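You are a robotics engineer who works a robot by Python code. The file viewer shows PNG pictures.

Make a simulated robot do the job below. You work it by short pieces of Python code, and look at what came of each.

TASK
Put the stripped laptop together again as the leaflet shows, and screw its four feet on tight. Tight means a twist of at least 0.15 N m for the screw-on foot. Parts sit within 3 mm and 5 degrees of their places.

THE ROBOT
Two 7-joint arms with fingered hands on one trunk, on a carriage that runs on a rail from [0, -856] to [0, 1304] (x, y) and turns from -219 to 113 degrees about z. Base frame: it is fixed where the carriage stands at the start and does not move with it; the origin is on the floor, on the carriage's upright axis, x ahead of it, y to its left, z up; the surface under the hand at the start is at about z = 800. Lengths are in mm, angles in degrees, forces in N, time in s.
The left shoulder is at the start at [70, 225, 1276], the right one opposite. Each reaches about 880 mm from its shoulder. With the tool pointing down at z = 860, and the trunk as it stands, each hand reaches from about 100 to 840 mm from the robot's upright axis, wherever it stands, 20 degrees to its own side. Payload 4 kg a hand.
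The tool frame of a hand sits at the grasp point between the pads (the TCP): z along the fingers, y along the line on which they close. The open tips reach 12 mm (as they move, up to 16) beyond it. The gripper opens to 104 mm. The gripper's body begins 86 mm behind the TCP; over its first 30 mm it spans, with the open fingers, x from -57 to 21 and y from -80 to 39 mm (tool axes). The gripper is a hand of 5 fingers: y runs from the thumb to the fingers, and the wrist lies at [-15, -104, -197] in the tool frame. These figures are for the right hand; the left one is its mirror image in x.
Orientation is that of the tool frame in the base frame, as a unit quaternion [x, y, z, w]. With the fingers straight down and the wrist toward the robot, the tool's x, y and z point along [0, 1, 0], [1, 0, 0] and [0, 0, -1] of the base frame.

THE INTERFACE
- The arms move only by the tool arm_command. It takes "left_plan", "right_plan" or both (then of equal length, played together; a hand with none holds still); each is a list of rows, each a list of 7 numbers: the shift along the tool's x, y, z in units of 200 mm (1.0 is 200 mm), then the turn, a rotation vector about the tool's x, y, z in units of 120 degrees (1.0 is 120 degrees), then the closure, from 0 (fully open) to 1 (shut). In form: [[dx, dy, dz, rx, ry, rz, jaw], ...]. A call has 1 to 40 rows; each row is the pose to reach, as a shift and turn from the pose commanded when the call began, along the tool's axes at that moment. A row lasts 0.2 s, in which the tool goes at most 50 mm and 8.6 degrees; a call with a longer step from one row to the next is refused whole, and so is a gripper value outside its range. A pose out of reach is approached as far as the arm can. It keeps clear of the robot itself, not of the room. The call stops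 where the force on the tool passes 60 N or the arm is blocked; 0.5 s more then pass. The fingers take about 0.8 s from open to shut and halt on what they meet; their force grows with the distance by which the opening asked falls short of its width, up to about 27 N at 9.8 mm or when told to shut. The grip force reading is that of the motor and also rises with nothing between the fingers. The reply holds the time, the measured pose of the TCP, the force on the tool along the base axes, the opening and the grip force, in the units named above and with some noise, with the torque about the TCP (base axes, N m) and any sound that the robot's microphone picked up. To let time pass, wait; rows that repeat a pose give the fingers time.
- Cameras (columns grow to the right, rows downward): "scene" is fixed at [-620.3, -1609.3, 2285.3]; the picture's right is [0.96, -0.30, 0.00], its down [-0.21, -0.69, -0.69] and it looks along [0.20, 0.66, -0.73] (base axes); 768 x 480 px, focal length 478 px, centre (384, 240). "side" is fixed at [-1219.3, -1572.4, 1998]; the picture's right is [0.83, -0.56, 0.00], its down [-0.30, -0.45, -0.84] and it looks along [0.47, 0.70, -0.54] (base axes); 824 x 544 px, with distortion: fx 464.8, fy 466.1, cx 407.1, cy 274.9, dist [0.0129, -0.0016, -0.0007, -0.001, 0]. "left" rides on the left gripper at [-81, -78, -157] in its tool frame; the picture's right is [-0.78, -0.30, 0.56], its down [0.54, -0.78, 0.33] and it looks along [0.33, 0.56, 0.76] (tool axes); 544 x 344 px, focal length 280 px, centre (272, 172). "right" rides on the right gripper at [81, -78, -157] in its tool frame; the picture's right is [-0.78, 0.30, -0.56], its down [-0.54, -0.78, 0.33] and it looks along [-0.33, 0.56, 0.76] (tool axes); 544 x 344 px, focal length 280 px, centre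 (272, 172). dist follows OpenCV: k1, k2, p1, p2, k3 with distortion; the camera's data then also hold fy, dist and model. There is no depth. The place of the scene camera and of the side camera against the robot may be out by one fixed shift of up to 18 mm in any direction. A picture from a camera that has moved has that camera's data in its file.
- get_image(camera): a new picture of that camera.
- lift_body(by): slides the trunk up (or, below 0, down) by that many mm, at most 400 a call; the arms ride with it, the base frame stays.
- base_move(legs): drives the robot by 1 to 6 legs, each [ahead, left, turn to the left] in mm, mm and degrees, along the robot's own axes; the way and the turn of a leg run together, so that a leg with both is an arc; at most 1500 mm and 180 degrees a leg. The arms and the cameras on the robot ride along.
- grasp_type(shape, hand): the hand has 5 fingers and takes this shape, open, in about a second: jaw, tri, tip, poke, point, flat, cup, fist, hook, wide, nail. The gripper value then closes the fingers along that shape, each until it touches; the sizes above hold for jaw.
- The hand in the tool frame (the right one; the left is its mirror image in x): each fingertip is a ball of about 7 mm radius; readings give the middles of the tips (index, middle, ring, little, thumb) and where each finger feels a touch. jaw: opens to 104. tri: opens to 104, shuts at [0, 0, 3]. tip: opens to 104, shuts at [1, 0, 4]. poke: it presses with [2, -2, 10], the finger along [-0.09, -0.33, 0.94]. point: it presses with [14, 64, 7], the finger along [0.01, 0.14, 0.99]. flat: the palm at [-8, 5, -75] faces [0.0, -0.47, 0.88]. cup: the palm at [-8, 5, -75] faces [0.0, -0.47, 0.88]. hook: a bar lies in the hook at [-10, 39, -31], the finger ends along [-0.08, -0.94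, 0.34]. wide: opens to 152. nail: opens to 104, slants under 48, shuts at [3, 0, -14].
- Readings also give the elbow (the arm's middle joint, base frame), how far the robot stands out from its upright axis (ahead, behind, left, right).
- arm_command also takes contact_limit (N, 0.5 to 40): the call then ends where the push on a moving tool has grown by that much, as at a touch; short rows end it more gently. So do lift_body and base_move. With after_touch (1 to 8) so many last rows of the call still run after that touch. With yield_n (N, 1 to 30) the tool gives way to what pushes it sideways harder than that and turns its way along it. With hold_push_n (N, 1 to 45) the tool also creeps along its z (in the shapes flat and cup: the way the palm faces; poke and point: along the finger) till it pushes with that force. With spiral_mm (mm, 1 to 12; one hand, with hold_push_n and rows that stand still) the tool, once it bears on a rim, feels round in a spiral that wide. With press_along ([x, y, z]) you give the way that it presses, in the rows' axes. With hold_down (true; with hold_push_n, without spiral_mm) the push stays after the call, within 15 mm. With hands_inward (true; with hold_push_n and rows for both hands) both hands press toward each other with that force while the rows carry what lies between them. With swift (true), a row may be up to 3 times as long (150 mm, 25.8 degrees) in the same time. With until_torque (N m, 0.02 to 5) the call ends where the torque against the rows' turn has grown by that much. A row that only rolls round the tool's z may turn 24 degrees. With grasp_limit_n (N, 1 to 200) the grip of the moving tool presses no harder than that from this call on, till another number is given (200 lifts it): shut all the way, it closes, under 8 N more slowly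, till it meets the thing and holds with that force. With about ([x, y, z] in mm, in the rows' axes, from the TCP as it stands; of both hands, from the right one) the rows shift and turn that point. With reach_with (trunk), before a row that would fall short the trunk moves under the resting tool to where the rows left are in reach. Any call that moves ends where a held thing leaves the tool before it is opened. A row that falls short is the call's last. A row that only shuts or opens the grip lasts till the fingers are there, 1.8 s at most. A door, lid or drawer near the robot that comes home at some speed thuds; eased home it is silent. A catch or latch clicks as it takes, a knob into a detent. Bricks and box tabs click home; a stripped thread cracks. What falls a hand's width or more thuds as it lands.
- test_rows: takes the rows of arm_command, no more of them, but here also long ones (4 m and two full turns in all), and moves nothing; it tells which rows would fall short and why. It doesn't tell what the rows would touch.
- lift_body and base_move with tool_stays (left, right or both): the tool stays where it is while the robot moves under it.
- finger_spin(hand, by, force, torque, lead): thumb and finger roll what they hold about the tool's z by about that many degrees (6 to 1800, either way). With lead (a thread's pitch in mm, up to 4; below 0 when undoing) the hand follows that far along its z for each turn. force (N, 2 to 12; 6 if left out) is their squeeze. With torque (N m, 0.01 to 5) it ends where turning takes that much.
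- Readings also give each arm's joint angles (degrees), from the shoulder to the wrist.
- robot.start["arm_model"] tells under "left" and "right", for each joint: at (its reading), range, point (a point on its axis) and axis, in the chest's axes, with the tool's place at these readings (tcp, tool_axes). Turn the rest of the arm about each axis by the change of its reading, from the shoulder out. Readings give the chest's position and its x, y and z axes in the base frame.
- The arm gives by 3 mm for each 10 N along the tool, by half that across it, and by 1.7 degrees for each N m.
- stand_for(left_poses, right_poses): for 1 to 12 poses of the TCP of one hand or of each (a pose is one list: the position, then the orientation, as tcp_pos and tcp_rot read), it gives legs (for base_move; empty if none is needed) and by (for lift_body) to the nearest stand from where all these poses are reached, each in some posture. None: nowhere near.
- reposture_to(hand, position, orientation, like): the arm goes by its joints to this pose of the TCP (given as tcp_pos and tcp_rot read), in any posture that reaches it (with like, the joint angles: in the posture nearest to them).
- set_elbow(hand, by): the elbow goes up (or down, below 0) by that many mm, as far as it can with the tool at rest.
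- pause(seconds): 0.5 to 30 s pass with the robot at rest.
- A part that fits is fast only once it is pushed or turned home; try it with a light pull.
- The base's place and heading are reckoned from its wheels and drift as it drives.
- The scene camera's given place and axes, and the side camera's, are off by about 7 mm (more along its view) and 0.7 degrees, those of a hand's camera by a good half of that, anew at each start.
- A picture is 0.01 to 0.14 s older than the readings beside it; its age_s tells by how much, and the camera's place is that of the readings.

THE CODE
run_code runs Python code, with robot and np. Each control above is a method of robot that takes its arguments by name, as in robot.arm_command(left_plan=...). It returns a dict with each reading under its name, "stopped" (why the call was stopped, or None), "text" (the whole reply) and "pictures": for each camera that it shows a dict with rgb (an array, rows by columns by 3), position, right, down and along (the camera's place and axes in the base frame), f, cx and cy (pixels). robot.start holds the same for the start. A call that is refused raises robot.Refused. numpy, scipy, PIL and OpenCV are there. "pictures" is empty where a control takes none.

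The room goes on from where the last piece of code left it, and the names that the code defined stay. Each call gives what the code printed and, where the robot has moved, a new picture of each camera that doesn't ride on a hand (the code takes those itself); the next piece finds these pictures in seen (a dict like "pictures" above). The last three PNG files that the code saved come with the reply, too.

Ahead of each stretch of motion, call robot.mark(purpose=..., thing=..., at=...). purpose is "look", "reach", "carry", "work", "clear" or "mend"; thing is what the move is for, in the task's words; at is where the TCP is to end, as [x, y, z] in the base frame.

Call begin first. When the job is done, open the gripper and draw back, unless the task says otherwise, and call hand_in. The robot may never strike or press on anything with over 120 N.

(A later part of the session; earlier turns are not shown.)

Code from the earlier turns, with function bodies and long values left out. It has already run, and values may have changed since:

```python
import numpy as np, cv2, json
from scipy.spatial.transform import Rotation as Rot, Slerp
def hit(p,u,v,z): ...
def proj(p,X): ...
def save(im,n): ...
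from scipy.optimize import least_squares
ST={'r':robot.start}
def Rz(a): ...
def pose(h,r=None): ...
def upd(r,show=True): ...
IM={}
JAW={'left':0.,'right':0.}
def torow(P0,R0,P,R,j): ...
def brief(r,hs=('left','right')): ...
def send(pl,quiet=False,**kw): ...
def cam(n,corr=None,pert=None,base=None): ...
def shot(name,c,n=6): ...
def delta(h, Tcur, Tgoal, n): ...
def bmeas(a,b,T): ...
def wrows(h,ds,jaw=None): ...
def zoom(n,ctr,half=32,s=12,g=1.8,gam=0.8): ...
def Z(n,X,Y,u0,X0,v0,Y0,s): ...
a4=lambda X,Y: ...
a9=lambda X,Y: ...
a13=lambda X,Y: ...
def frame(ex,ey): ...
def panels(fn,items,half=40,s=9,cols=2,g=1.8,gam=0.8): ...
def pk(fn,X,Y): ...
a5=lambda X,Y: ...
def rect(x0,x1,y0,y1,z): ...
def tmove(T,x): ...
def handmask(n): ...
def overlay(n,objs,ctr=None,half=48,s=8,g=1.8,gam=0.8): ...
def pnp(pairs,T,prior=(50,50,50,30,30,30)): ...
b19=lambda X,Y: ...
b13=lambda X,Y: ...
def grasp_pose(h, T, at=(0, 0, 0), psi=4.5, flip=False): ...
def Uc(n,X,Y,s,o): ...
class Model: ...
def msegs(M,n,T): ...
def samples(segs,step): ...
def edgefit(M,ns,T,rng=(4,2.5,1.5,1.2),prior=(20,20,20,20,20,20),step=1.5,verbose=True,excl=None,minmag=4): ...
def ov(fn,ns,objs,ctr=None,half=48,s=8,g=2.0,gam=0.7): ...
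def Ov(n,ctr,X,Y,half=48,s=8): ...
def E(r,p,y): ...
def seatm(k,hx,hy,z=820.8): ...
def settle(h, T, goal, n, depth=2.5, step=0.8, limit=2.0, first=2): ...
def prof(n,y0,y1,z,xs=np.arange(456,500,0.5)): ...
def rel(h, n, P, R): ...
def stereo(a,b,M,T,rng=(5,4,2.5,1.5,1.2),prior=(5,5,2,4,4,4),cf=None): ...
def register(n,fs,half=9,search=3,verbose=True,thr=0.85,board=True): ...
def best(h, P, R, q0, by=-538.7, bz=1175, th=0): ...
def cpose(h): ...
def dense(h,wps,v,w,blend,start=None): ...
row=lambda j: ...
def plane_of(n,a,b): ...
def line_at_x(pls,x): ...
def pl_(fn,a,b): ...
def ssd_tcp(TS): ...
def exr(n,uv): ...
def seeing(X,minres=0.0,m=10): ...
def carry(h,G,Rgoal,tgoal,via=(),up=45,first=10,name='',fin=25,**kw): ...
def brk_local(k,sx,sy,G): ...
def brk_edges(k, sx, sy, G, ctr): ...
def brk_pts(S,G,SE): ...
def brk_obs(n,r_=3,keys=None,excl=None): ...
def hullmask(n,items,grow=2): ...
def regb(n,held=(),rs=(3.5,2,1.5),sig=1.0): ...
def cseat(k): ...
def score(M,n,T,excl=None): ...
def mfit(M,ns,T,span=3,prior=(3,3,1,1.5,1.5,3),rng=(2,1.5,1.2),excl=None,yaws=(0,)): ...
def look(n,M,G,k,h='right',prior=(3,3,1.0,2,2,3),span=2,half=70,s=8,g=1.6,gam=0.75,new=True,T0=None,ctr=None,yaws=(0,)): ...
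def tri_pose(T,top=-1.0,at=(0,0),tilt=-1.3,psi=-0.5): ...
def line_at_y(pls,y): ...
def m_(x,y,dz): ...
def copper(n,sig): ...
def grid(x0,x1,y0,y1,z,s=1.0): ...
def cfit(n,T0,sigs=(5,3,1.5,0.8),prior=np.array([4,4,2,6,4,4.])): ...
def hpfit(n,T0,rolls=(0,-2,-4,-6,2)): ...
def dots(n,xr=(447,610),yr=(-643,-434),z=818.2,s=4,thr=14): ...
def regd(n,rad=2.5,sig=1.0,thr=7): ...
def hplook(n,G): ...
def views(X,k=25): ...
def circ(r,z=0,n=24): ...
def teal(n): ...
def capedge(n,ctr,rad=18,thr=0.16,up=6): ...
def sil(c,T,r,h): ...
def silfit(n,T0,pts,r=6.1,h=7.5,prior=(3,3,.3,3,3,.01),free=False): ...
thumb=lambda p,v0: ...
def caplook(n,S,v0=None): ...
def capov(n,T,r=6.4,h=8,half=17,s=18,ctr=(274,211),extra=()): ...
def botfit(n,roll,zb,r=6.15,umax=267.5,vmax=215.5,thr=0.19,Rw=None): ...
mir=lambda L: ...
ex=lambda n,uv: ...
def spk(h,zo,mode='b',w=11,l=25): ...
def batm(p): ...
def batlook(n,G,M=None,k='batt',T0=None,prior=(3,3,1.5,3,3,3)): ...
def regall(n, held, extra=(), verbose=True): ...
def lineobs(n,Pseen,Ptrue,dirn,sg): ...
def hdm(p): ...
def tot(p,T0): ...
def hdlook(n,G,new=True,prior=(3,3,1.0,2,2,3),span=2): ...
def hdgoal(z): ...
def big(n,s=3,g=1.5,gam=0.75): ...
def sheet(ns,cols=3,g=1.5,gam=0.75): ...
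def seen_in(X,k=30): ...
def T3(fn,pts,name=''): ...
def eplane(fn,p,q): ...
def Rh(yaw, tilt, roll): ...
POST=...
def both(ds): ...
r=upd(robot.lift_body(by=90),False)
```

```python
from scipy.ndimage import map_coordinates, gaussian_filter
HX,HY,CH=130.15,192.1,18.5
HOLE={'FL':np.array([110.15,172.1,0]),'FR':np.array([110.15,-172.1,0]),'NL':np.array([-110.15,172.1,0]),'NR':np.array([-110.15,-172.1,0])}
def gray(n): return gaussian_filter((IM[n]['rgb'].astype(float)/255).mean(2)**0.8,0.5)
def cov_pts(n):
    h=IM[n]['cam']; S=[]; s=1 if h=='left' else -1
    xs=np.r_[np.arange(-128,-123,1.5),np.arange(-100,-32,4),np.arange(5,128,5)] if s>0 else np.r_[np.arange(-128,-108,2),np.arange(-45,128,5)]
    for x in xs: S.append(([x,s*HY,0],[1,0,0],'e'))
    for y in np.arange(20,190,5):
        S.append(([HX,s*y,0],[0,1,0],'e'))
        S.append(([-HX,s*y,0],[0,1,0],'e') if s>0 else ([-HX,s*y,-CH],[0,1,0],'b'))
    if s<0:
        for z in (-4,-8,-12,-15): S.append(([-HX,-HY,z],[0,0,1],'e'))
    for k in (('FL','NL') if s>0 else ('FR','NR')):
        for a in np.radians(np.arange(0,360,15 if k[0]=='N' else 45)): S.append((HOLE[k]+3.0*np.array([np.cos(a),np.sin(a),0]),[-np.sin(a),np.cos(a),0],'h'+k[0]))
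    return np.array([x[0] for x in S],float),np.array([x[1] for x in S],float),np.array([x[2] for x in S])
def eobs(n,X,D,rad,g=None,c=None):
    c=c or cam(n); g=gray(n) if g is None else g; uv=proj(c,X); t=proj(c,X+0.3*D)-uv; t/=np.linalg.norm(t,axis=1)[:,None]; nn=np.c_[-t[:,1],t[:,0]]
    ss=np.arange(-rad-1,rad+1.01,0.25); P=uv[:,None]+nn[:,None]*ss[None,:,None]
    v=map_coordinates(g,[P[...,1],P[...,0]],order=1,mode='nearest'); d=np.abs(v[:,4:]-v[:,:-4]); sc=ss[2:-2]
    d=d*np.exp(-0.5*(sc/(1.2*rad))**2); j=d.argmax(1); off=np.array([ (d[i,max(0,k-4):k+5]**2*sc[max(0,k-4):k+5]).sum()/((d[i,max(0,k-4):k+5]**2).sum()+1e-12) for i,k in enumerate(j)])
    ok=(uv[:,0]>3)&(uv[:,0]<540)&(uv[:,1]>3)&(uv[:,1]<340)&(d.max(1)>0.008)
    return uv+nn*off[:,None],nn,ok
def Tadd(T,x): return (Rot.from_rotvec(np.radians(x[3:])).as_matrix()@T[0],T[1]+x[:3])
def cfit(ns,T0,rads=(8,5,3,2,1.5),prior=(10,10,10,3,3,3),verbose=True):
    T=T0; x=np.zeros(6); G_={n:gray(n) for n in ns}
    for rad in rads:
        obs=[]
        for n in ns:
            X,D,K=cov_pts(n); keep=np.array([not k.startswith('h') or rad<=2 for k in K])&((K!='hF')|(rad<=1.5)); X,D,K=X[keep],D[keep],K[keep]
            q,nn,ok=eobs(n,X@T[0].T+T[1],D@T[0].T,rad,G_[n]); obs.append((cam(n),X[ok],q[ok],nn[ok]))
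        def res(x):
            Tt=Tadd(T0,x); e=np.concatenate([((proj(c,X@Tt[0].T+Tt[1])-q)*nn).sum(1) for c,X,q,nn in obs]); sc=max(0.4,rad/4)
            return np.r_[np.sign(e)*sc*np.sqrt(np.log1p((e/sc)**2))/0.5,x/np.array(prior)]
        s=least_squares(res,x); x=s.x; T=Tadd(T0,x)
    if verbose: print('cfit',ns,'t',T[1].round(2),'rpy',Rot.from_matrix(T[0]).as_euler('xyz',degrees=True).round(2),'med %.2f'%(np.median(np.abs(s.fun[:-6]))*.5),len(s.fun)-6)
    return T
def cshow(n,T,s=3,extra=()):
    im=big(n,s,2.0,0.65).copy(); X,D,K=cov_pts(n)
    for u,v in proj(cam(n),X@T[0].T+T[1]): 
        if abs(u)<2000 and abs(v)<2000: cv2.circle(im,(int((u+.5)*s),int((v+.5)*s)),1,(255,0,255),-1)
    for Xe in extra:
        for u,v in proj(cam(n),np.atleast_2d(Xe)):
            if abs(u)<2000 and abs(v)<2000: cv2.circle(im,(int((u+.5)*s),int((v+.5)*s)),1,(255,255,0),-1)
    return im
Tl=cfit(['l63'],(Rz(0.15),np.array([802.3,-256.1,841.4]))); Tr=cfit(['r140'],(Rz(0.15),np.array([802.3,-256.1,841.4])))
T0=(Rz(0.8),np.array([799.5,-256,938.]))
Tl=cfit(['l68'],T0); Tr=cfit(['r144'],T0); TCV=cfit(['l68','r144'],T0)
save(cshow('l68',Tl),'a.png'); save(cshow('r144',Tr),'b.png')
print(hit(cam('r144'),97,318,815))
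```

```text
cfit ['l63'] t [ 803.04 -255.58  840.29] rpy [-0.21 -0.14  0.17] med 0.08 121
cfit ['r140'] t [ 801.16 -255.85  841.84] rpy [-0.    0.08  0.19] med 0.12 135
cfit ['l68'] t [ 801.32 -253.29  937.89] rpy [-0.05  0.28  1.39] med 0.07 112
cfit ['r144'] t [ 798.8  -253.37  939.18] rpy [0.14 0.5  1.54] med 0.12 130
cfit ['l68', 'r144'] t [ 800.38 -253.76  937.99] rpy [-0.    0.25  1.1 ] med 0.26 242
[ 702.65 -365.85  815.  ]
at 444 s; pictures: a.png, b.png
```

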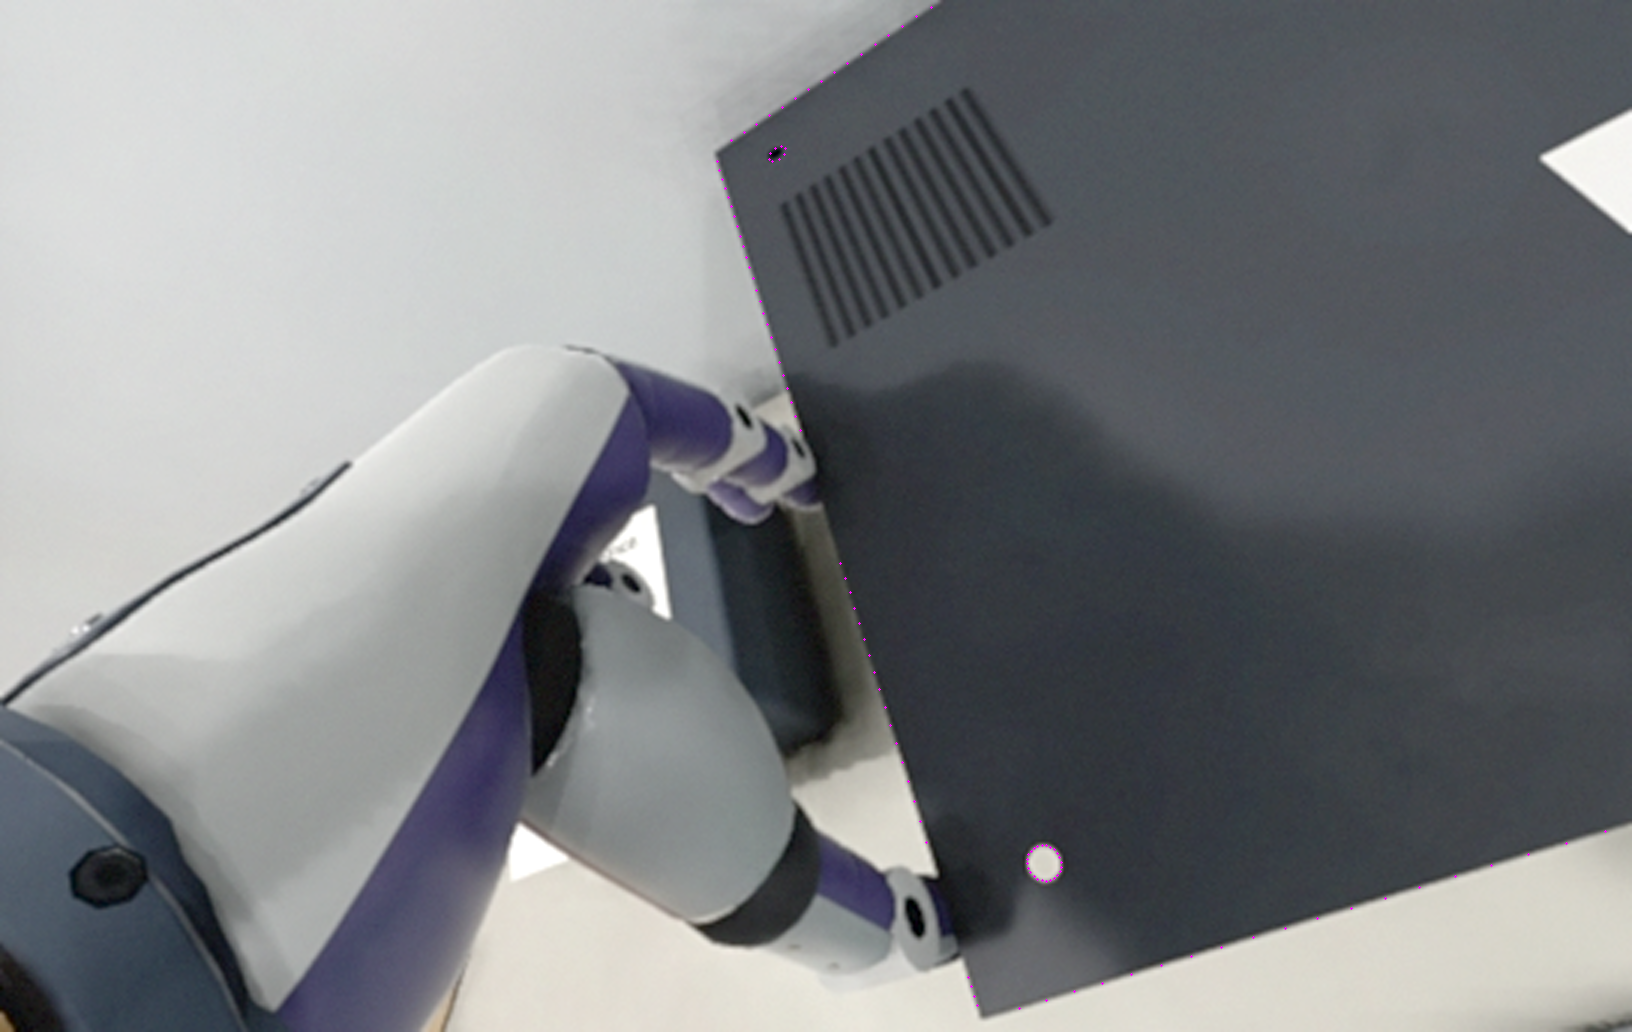

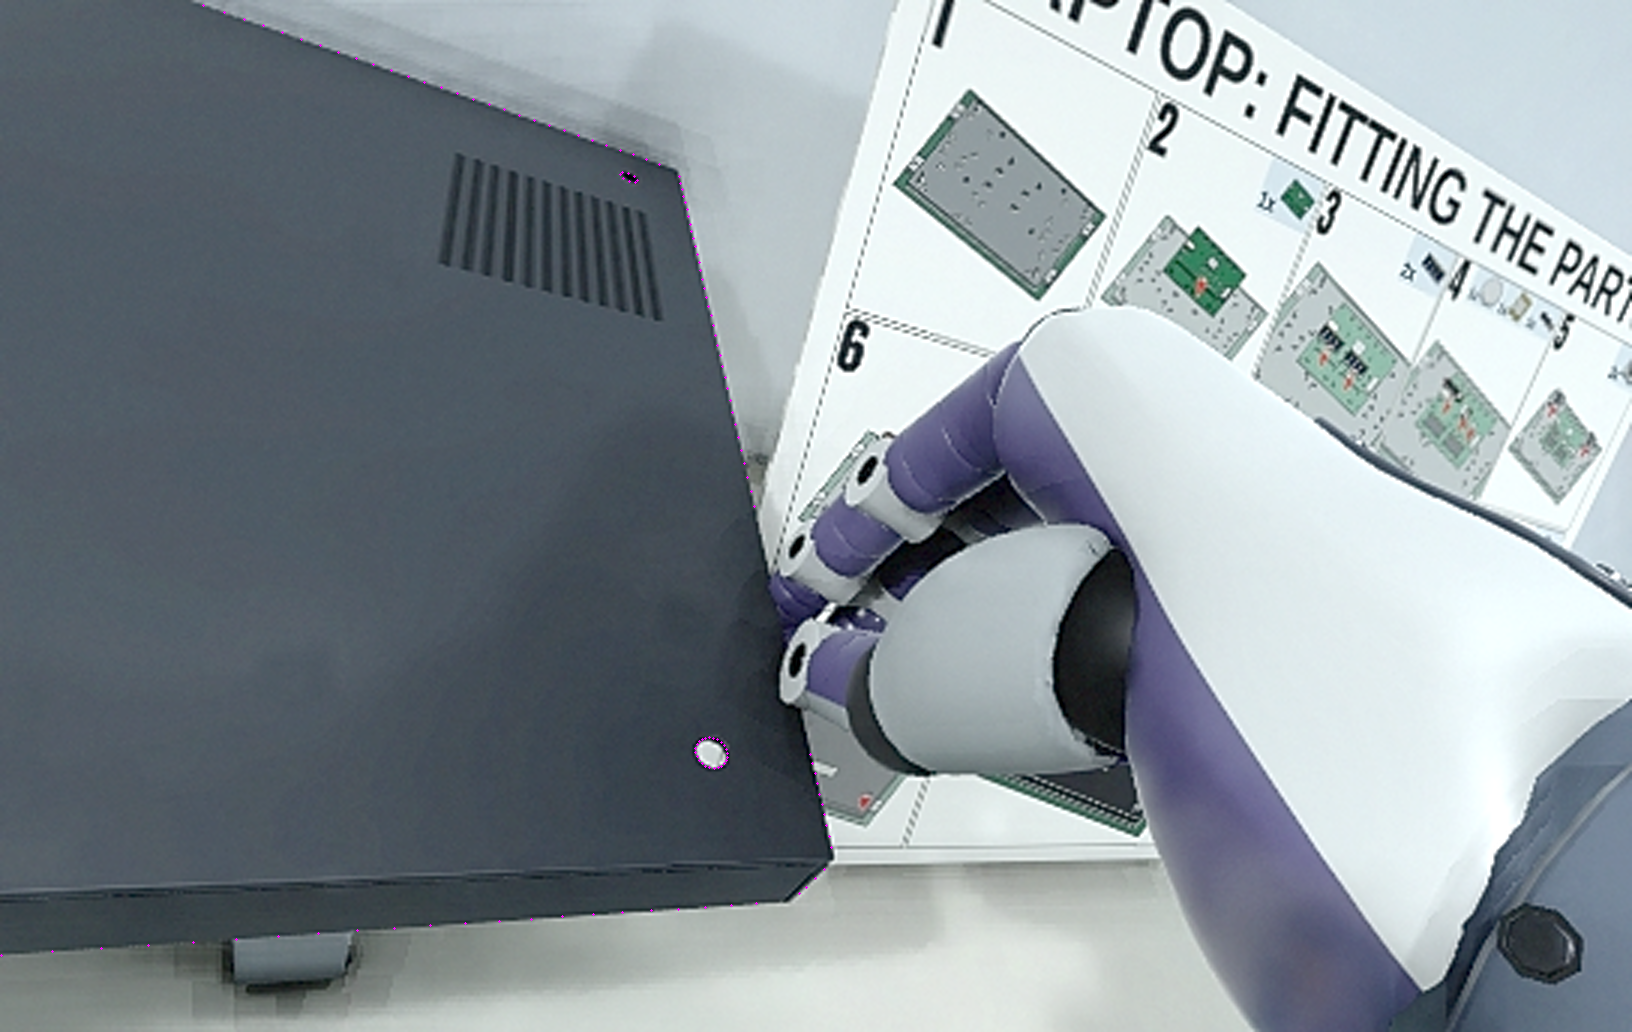

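```python
from scipy.interpolate import CubicSpline
def rigid_rows(ctr,moves):
    # moves: list of (shift, rotvec deg) of the cover about ctr
    pl={}
    for h in ('left','right'):
        P,R=pose(h); rows=[]
        for d,rv in moves:
            dR=Rot.from_rotvec(np.radians(rv)).as_matrix(); rows.append(torow(P,R,ctr+np.array(d,float)+dR@(P-ctr),dR@R,JAW[h]))
        pl[h+'_plan']=rows
    return pl
ctr=np.array([800.0,-253.4,938.5]); goal=np.array([535,-538.4,866.]); D=goal-ctr
B=np.array([[0,0,0],[-215,0,0],[-265,-10,-35],[D[0],D[1]+30,-55],D])
from math import comb
u=np.linspace(0,1,400); C=sum(comb(4,i)*(u**i*(1-u)**(4-i))[:,None]*B[i] for i in range(5)); s_=np.r_[0,np.cumsum(np.linalg.norm(np.diff(C,axis=0),axis=1))]
N=24; tt=np.arange(1,N+1)/N; e=tt*tt*(3-2*tt); e=0.75*e+0.25*tt
path=np.array([[np.interp(x*s_[-1],s_,C[:,k]) for k in range(3)] for x in e])
# far right corner against the leaflet
for p in path[:14]:
    c=ctr+p+[HX+4,-HY,-CH]; print(c.round(),'leaflet x here',round(728.3+0.56*(c[2]-805)),'BAD' if c[1]<-456 and c[0]>728.3+0.56*(c[2]-805)-12 else '')
print(np.linalg.norm(np.diff(np.vstack([[0,0,0],path]),axis=0),axis=1).round())
pl=rigid_rows(ctr,[(p,np.array([0,-0.4,-1.4])*x) for p,x in zip(path,e)]+[(path[-1],[0,-0.4,-1.4])]*2)
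print(robot.test_rows(**pl)['text'])
```

```text
[ 927. -446.  920.] leaflet x here 793 
[ 917. -446.  920.] leaflet x here 793 
[ 904. -446.  920.] leaflet x here 793 
[ 888. -446.  919.] leaflet x here 792 
[ 869. -446.  919.] leaflet x here 792 
[ 848. -447.  918.] leaflet x here 791 
[ 826. -450.  916.] leaflet x here 790 
[ 802. -453.  914.] leaflet x here 789 
[ 778. -460.  910.] leaflet x here 787 BAD
[ 754. -470.  906.] leaflet x here 785 
[ 732. -485.  901.] leaflet x here 782 
[ 714. -504.  895.] leaflet x here 779 
[ 700. -527.  889.] leaflet x here 776 
[ 690. -552.  884.] leaflet x here 773 
[ 7. 10. 13. 16. 19. 21. 23. 24. 25. 26. 27. 27. 27. 27. 26. 25. 24. 23. 21. 19. 16. 13. 10.  7.]
every row is in reach
left fingertips at the last pose, as now bent (base frame): [[523.0, -348.0, 861.0], [531.0, -332.0, 860.0], [464.0, -309.0, 916.0], [462.0, -297.0, 922.0], [417.0, -344.0, 864.0]]
right fingertips at the last pose, as now bent (base frame): [[466.0, -731.0, 858.0], [459.0, -744.0, 853.0], [451.0, -760.0, 852.0], [444.0, -775.0, 860.0], [456.0, -734.0, 855.0]]
at 446 s; pictures: scene, side
```

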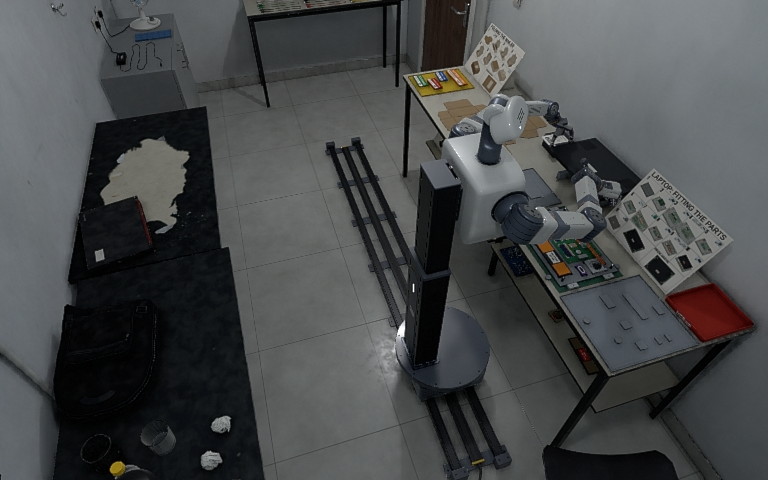

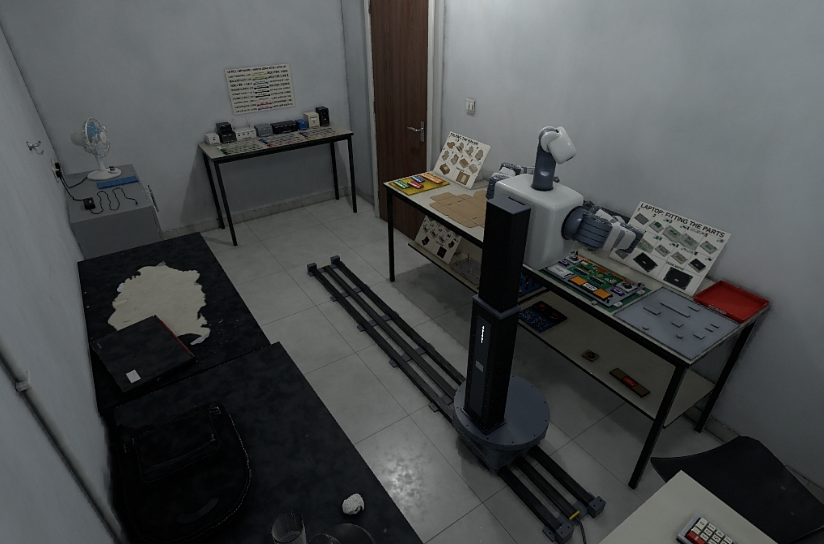

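```python
B=np.array([[0,0,0],[-230,12,0],[-290,25,-30],[D[0]-5,D[1]+40,-50],D])
C=sum(comb(4,i)*(u**i*(1-u)**(4-i))[:,None]*B[i] for i in range(5)); s_=np.r_[0,np.cumsum(np.linalg.norm(np.diff(C,axis=0),axis=1))]
path=np.array([[np.interp(x*s_[-1],s_,C[:,k]) for k in range(3)] for x in e])
cs=ctr+C+[HX+4,-HY,-CH]; clear=np.maximum(cs[:,1]+462,(728.3+0.56*(cs[:,2]-805)-cs[:,0])*0.87); print('least clearance',clear.min().round(1))
mv=[(p,np.array([0,-0.4,-1.4])*x) for p,x in zip(path,e)]+[(path[-1],[0,-0.4,-1.4])]*2
pl=rigid_rows(ctr,mv)
t=robot.test_rows(**rigid_rows(ctr,mv+[(path[-1]+[-45,0,-10],[0,-0.4,-1.4]),(path[-1]+[-48,0,-35],[0,-0.4,-1.4])]))['text']; print(t)
if 'every row is in reach' in t and clear.min()>12:
    robot.mark(purpose='carry',thing='cover',at=(pose('right')[0]+D).tolist())
    r=send(pl,hold_push_n=14,hands_inward=True)
    print(r['left_fingertips'],r['right_fingertips'])
    shot('l69','left',3); shot('r145','right',3)
    T0=(np.eye(3),goal); Tl=cfit(['l69'],T0); Tr=cfit(['r145'],T0)
    PX=[np.r_[p,z] for p in POST.values() for z in (832.2,838.6)]
    save(cshow('l69',Tl,extra=PX),'a.png'); save(cshow('r145',Tr,extra=PX),'b.png')
```

```text
least clearance 16.0
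every row is in reach
left fingertips at the last pose, as now bent (base frame): [[475.0, -347.0, 826.0], [483.0, -331.0, 825.0], [416.0, -309.0, 881.0], [415.0, -297.0, 887.0], [369.0, -343.0, 829.0]]
right fingertips at the last pose, as now bent (base frame): [[419.0, -731.0, 822.0], [412.0, -745.0, 818.0], [403.0, -760.0, 817.0], [396.0, -776.0, 825.0], [408.0, -734.0, 820.0]]
t=454.1 stopped=None
 left [ 471.3 -391.7  864. ] yaw 2.5 tilt 7.9 F [-0.1, -0.8, 0.2] T [0.02, -0.01, -0.01] gap 94.1 grip 0.0 q [59, 51, -95, 120, 19, -65, 93]
 right [ 458.9 -682.6  858.6] yaw -24.4 tilt 23.5 F [-0.7, -1.1, 0.0] T [0.03, -0.01, 0.01] gap 0.0 grip 4.5 q [39, 44, -90, 123, -17, -87, 116]
  | left_mean force: [-0.1, -0.17, -0.09]
  | right_mean force: [-0.01, -0.19, 0.15]
  | left joints allow a turn about the tool's z of: [60.0, -100.0]
  | right joints allow a turn about the tool's z of: [80.0, -350.0]
[[-8.7, 59.0, 3.7], [8.4, 58.6, 4.0], [24.8, -6.5, -55.5], [36.0, -8.4, -62.3], [0.0, -59.1, 1.7]] [[5.3, 6.7, 3.4], [-10.6, 4.8, 3.8], [-28.0, 2.7, -0.2], [-41.9, 6.2, -12.0], [-0.6, -2.2, 2.8]]
cfit ['l69'] t [ 542.81 -544.48  845.51] rpy [ 4.94 -1.15  2.52] med 0.26 65
cfit ['r145'] t [ 538.5  -534.96  864.09] rpy [ 2.21  0.82 -0.5 ] med 0.30 103
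at 456 s; pictures: scene, side, a.png, b.png
```

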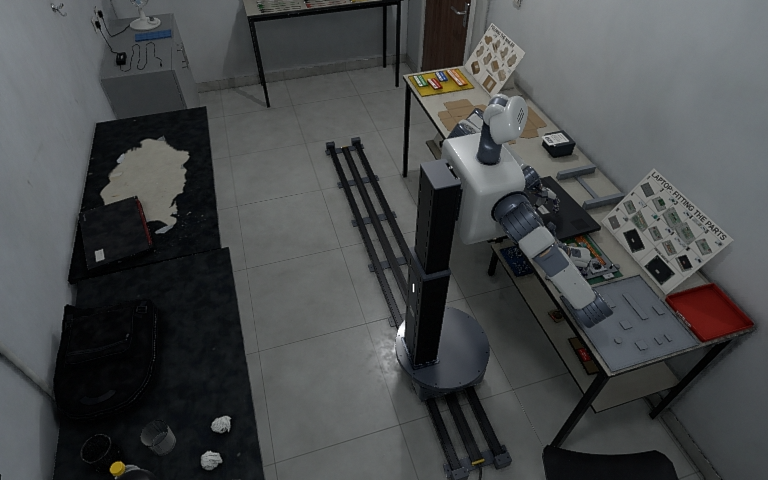

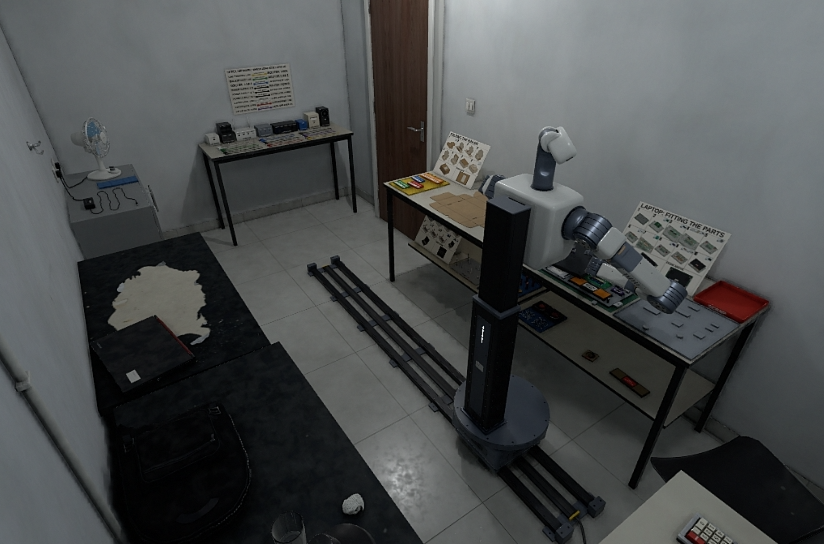

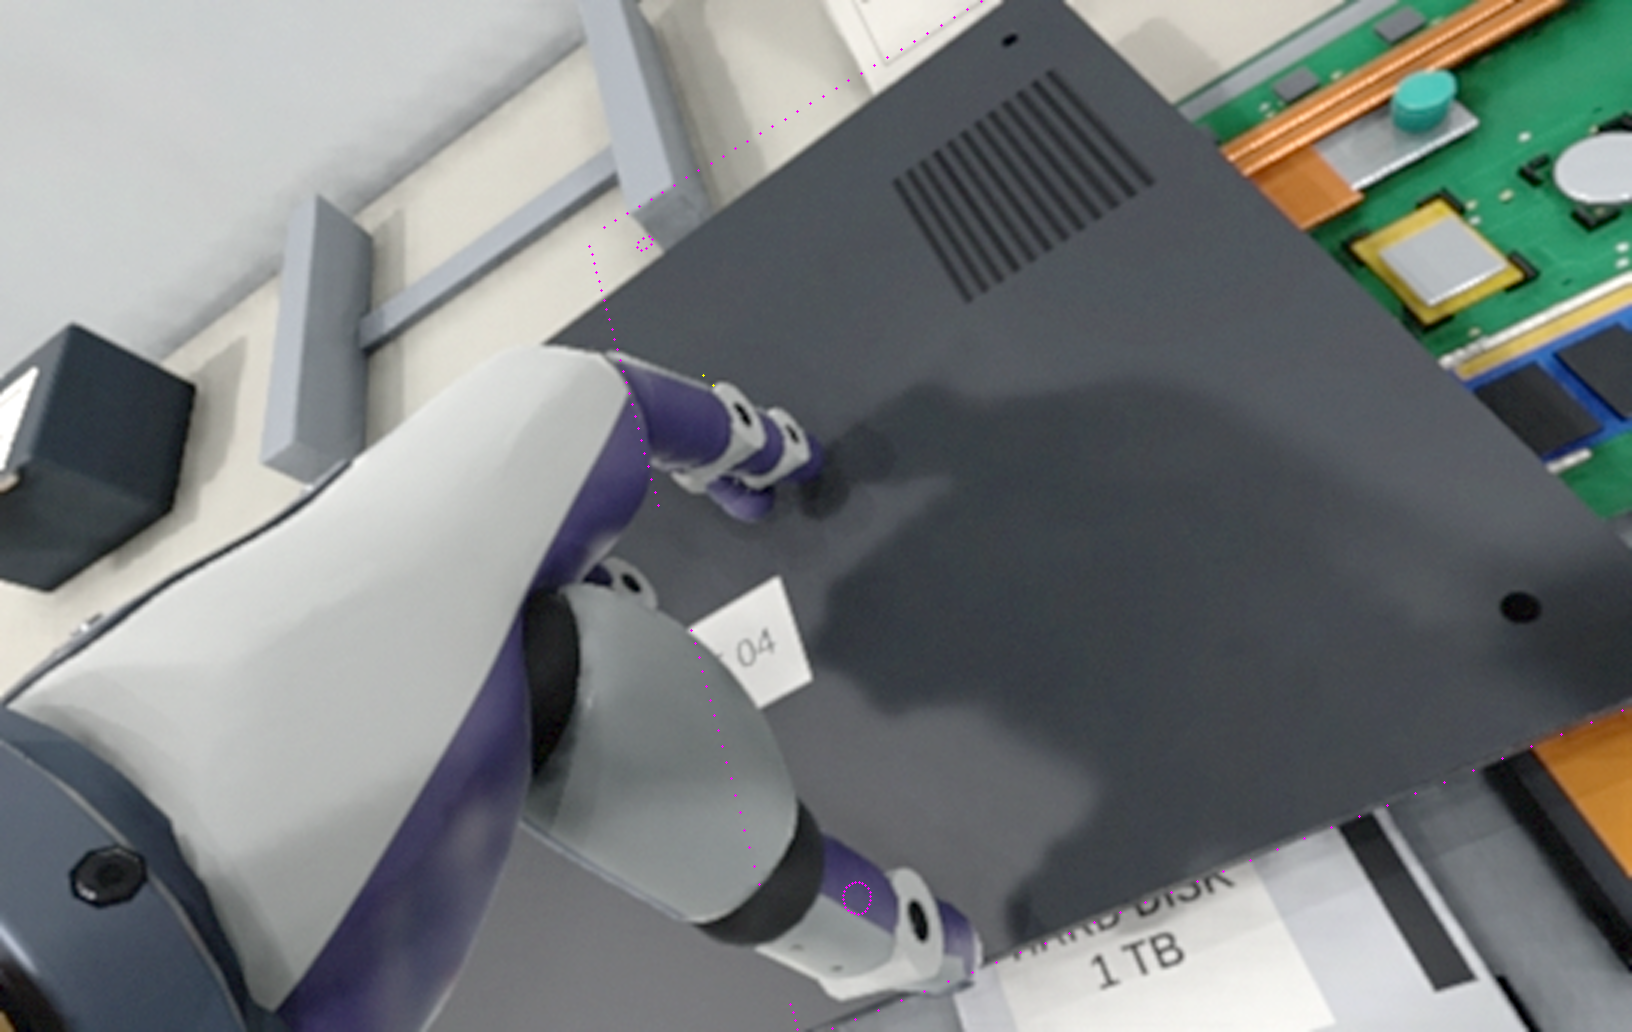

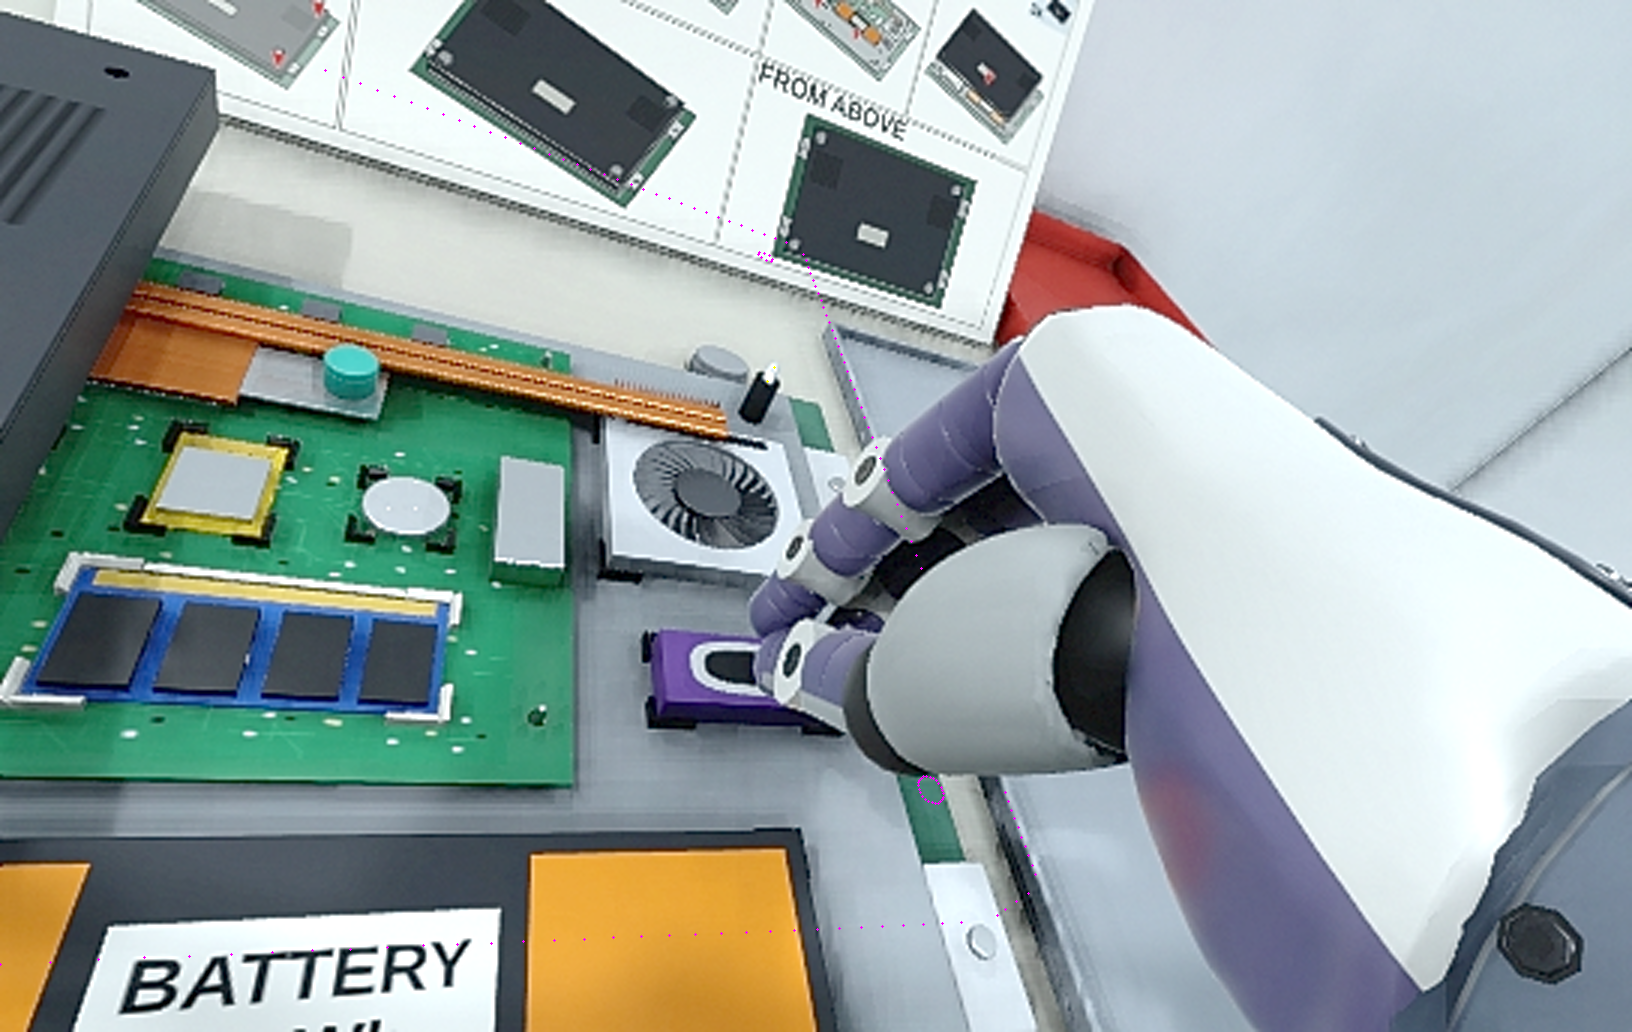

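```python
print(ST['r']['text'])
shot('l70','left',6); shot('r146','right',6); shot('sc70','scene',8); shot('si70','side',8)
a=big('sc70',1,1.5,0.75)[140:330,490:680]; b=big('si70',1,1.5,0.75)[190:340,510:700]
save(np.vstack([cv2.resize(a,None,fx=6,fy=6,interpolation=cv2.INTER_CUBIC),cv2.resize(b,None,fx=6,fy=6,interpolation=cv2.INTER_CUBIC)]),'c.png')
save(big('l70',3,2.0,0.65),'a.png'); save(big('r146',3,2.0,0.65),'b.png')
```

```text
clock: 454.1
left_tcp_pos: [471.3, -391.7, 864.0]
left_tcp_rot: [0.69, 0.721, -0.048, 0.049]
left_wrist_force: [-0.1, -0.8, 0.2]
left_mean force: [-0.1, -0.17, -0.09]
left_torque: [0.02, -0.01, -0.01]
left_finger_gap: 94.1
left_grasp_force: 0.0
left_shape: tri
left_fingertips: [[-8.7, 59.0, 3.7], [8.4, 58.6, 4.0], [24.8, -6.5, -55.5], [36.0, -8.4, -62.3], [0.0, -59.1, 1.7]]
left_joint angles: [59.1, 50.8, -95.0, 120.4, 19.4, -64.7, 93.0]
left_elbow: [263.4, -62.6, 1149.7]
right_tcp_pos: [458.9, -682.6, 858.6]
right_tcp_rot: [0.811, 0.548, 0.195, 0.06]
right_wrist_force: [-0.7, -1.1, 0.0]
right_mean force: [-0.01, -0.19, 0.15]
right_torque: [0.03, -0.01, 0.01]
right_finger_gap: 0.0
right_grasp_force: 4.5
right_shape: wide
right_fingertips: [[5.3, 6.7, 3.4], [-10.6, 4.8, 3.8], [-28.0, 2.7, -0.2], [-41.9, 6.2, -12.0], [-0.6, -2.2, 2.8]]
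right_joint angles: [39.2, 44.4, -89.5, 122.8, -17.0, -87.2, 116.0]
right_elbow: [234.7, -988.9, 1066.6]
left joints allow a turn about the tool's z of: [60.0, -100.0]
right joints allow a turn about the tool's z of: [80.0, -350.0]
trunk travel left (down, up): [-761.0, 179.0]
robot x, y, heading: [1.9, -538.1, 0.1]
stands out: [546.0, 228.0, 2063.0, 537.0]
chest position: [1.1, -539.3, 1264.9]
chest axes: [[1.0, 0.0029, 0.0], [-0.0029, 1.0, 0.0], [0.0, 0.0, 1.0]]
at 464 s; pictures: a.png, b.png
```

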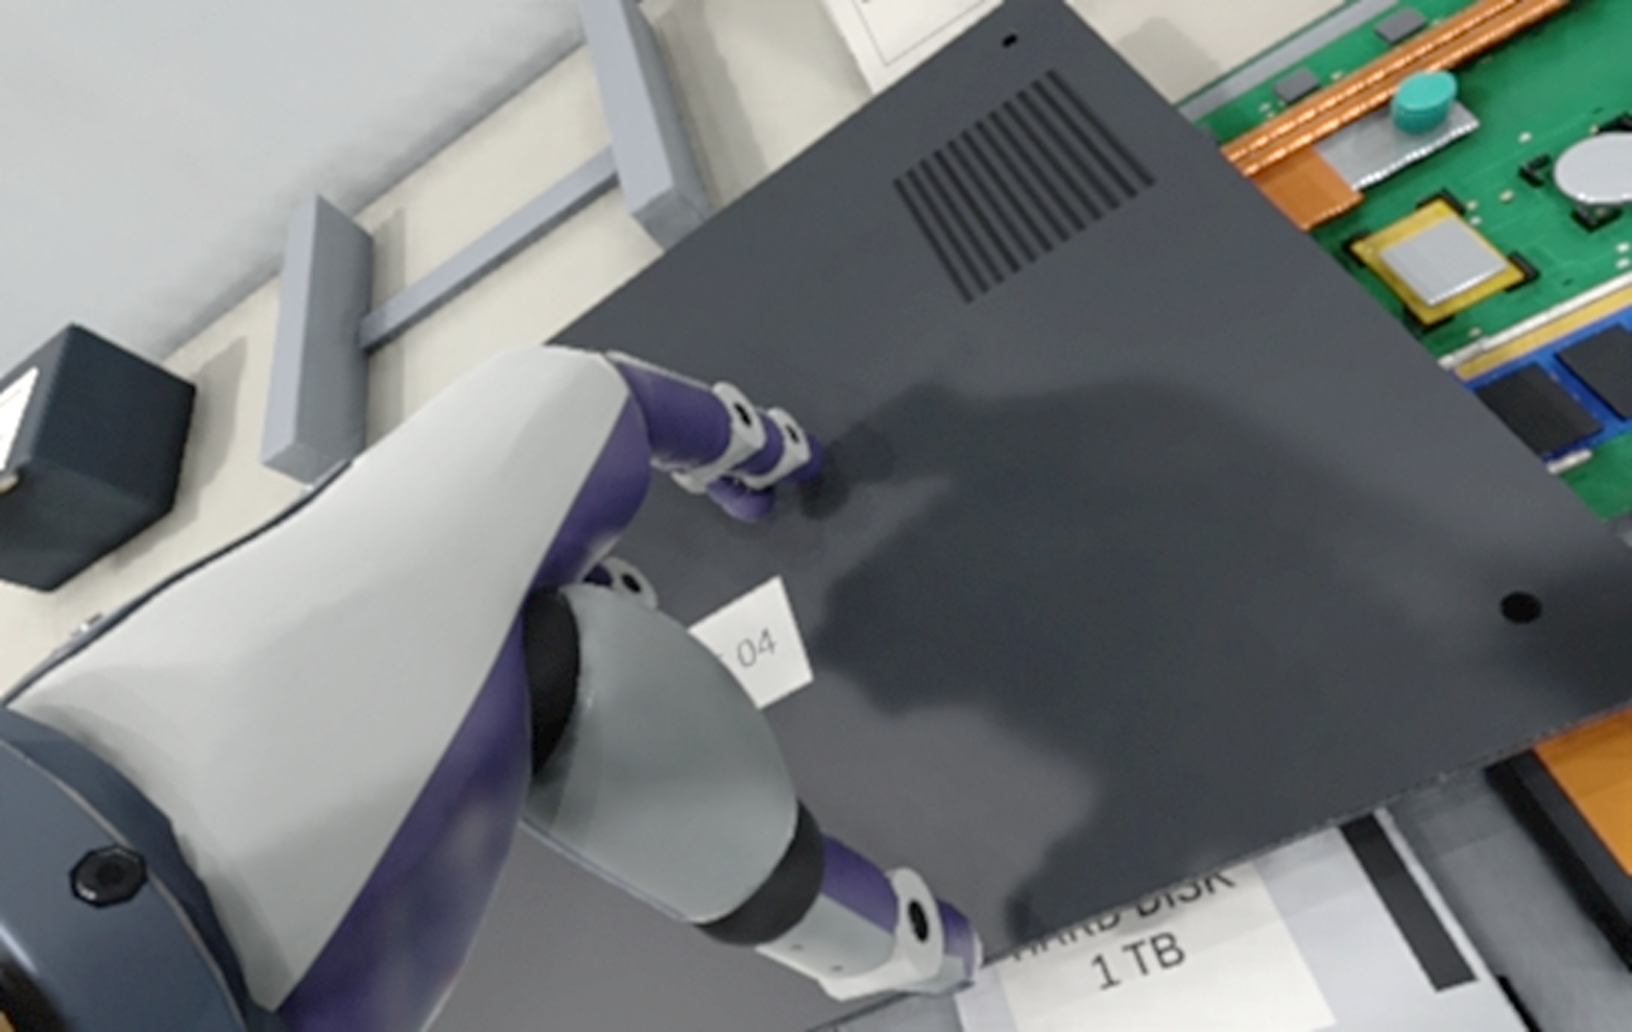

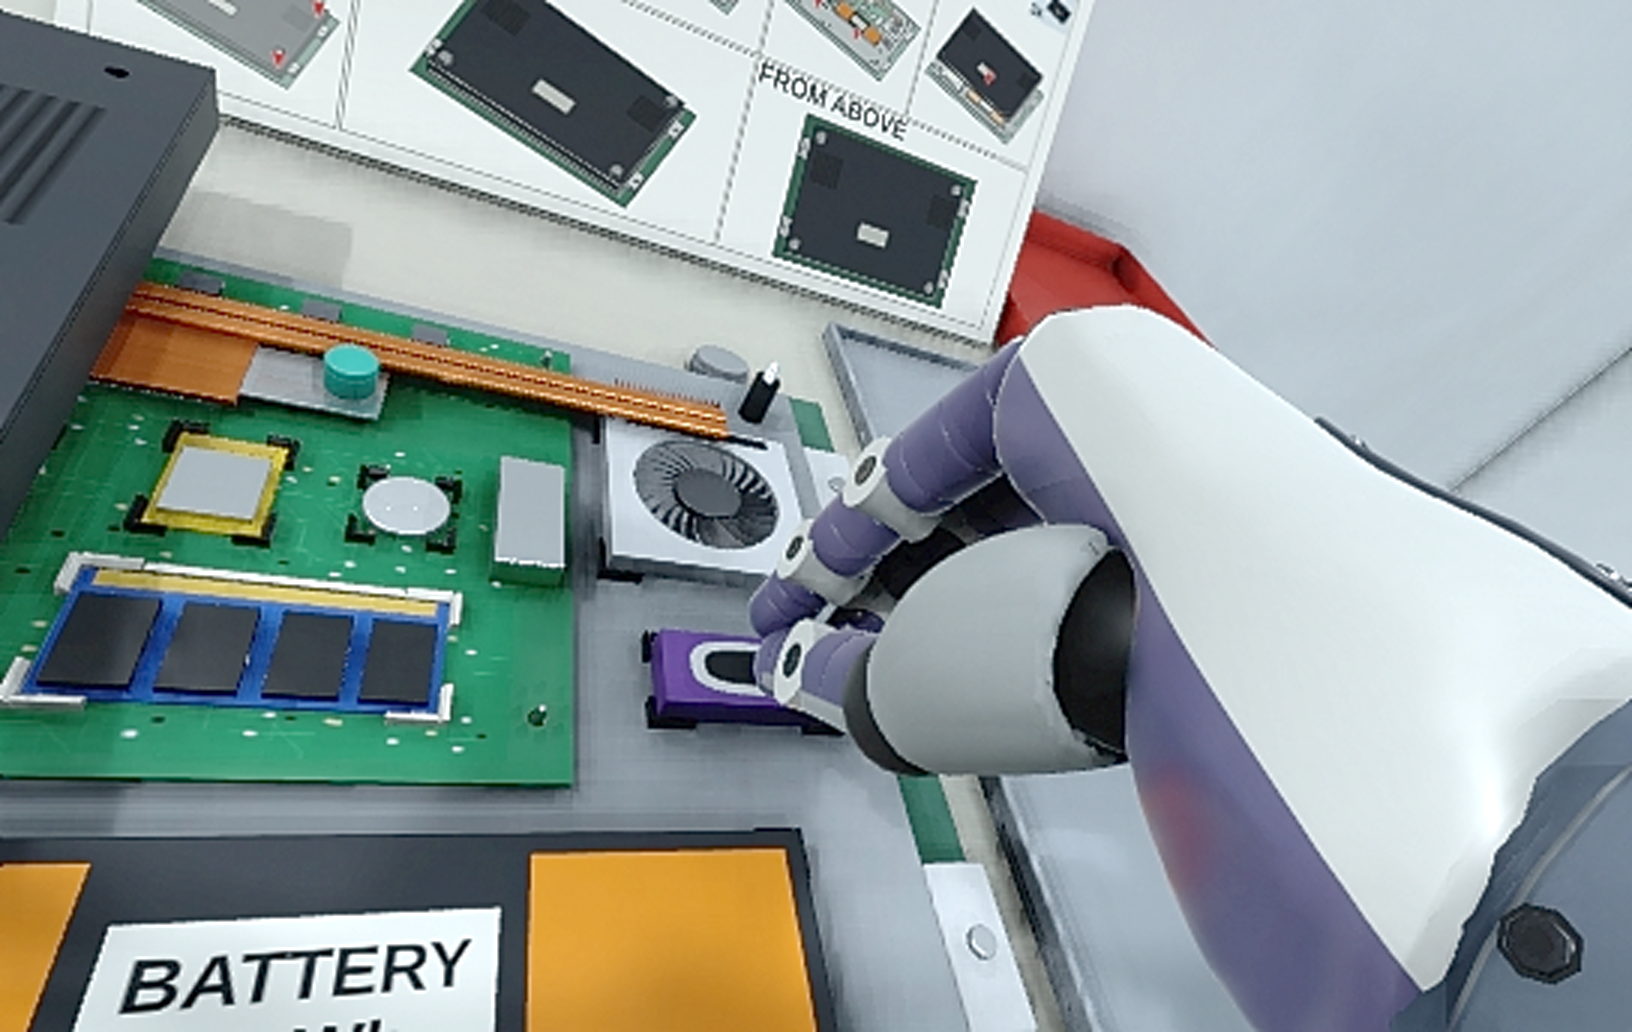

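```python
for n in ('l70','r146'):
    try: regd(n)
    except Exception as ex: print(n,ex)
pts=[('l70',HOLE['FR'],(1009/3-.33,40/3-.33)),('l70',HOLE['NR'],(1520/3-.33,607/3-.33)),('r146',HOLE['FR'],(116/3-.33,72/3-.33)),('r146',np.array([HX,-HY,0]),(215/3-.33,69/3-.33)),('r146',np.array([HX,-HY,-CH]),(219/3-.33,124/3-.33))]
lines=[('l70',[HX,0,0],[0,1,0],(548/3,342/3)),('l70',[-HX,0,0],[0,1,0],(805/3,1028/3)),('l70',[-HX,0,0],[0,1,0],(1630/3,708/3))]
T0=(np.eye(3),np.array([545,-330,840.]))
def res(x):
    T=Tadd(T0,x); o=[proj(cam(n),T[0]@X+T[1])-uv for n,X,uv in pts]; o=list(np.concatenate(o))
    for n,X,D,uv in lines:
        a=proj(cam(n),T[0]@np.array(X)+T[1]); b=proj(cam(n),T[0]@(np.array(X)-60*np.array(D))+T[1]); t=(b-a)/np.linalg.norm(b-a); o.append(np.cross(t,np.array(uv)-a))
    return np.array(o)
s=least_squares(res,np.zeros(6)); T1=Tadd(T0,s.x); print(s.fun.round(1),T1[1],Rot.from_matrix(T1[0]).as_euler('xyz',degrees=True))
def corners(T):
    for k,(sx,sy) in {'FL':(1,1),'FR':(1,-1),'NL':(-1,1),'NR':(-1,-1)}.items(): print(k,(T[0]@[sx*HX,sy*HY,0]+T[1]).round(1),'wall bottom z',(T[0]@[sx*HX,sy*HY,-CH]+T[1])[2].round(1))
corners(T1)
def wire(T):
    L=[]
    for z in (0,-CH):
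        c=[np.array([sx*HX,sy*HY,z]) for sx,sy in ((1,1),(1,-1),(-1,-1),(-1,1),(1,1))]
        for a,b in zip(c,c[1:]): L+=list(np.linspace(a,b,60))
    return np.array(L)@T[0].T+T[1]
def showpts(n,Xs,crop=None,s=3,g=1.6):
    im=big(n,s,g,0.7).copy(); c=cam(n); Xs=np.array(Xs); Xs=Xs[(Xs-c['position'])@np.array(c['along'])>20]
    for u,v in proj(c,Xs):
        if abs(u)<2000 and abs(v)<2000: cv2.circle(im,(int((u+.5)*s),int((v+.5)*s)),1,(255,0,255),-1)
    return im if crop is None else im[crop[1]*s:crop[3]*s,crop[0]*s:crop[2]*s]
save(showpts('sc70',wire(T1),(490,150,650,300),8),'c.png'); save(showpts('l70',wire(T1)),'a.png'); save(showpts('r146',wire(T1)),'b.png')
```

```text
regd l70 9 of 12 med 0.20 shift [-0.52 -1.58  0.87] x span 499.0 597.0 y -591.0 -556.0
regd r146 24 of 43 med 0.18 shift [-0.57 -1.2  -0.24] x span 455.0 597.0 y -620.0 -528.0
[ 0.8 -0.4  0.1  0.5 -0.7 -0.5 -0.1 -0.2  0.2  0.9  0.  -0.1  0.7] [ 535.46 -337.6   841.55] [-3.47  1.88  1.37]
FL [ 660.6 -142.8  825.7] wall bottom z 807.2
FR [ 670.5 -526.2  848.9] wall bottom z 830.4
NL [ 400.5 -149.   834.2] wall bottom z 815.7
NR [ 410.4 -532.4  857.4] wall bottom z 839.0
at 464 s; pictures: c.png, a.png, b.png
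```

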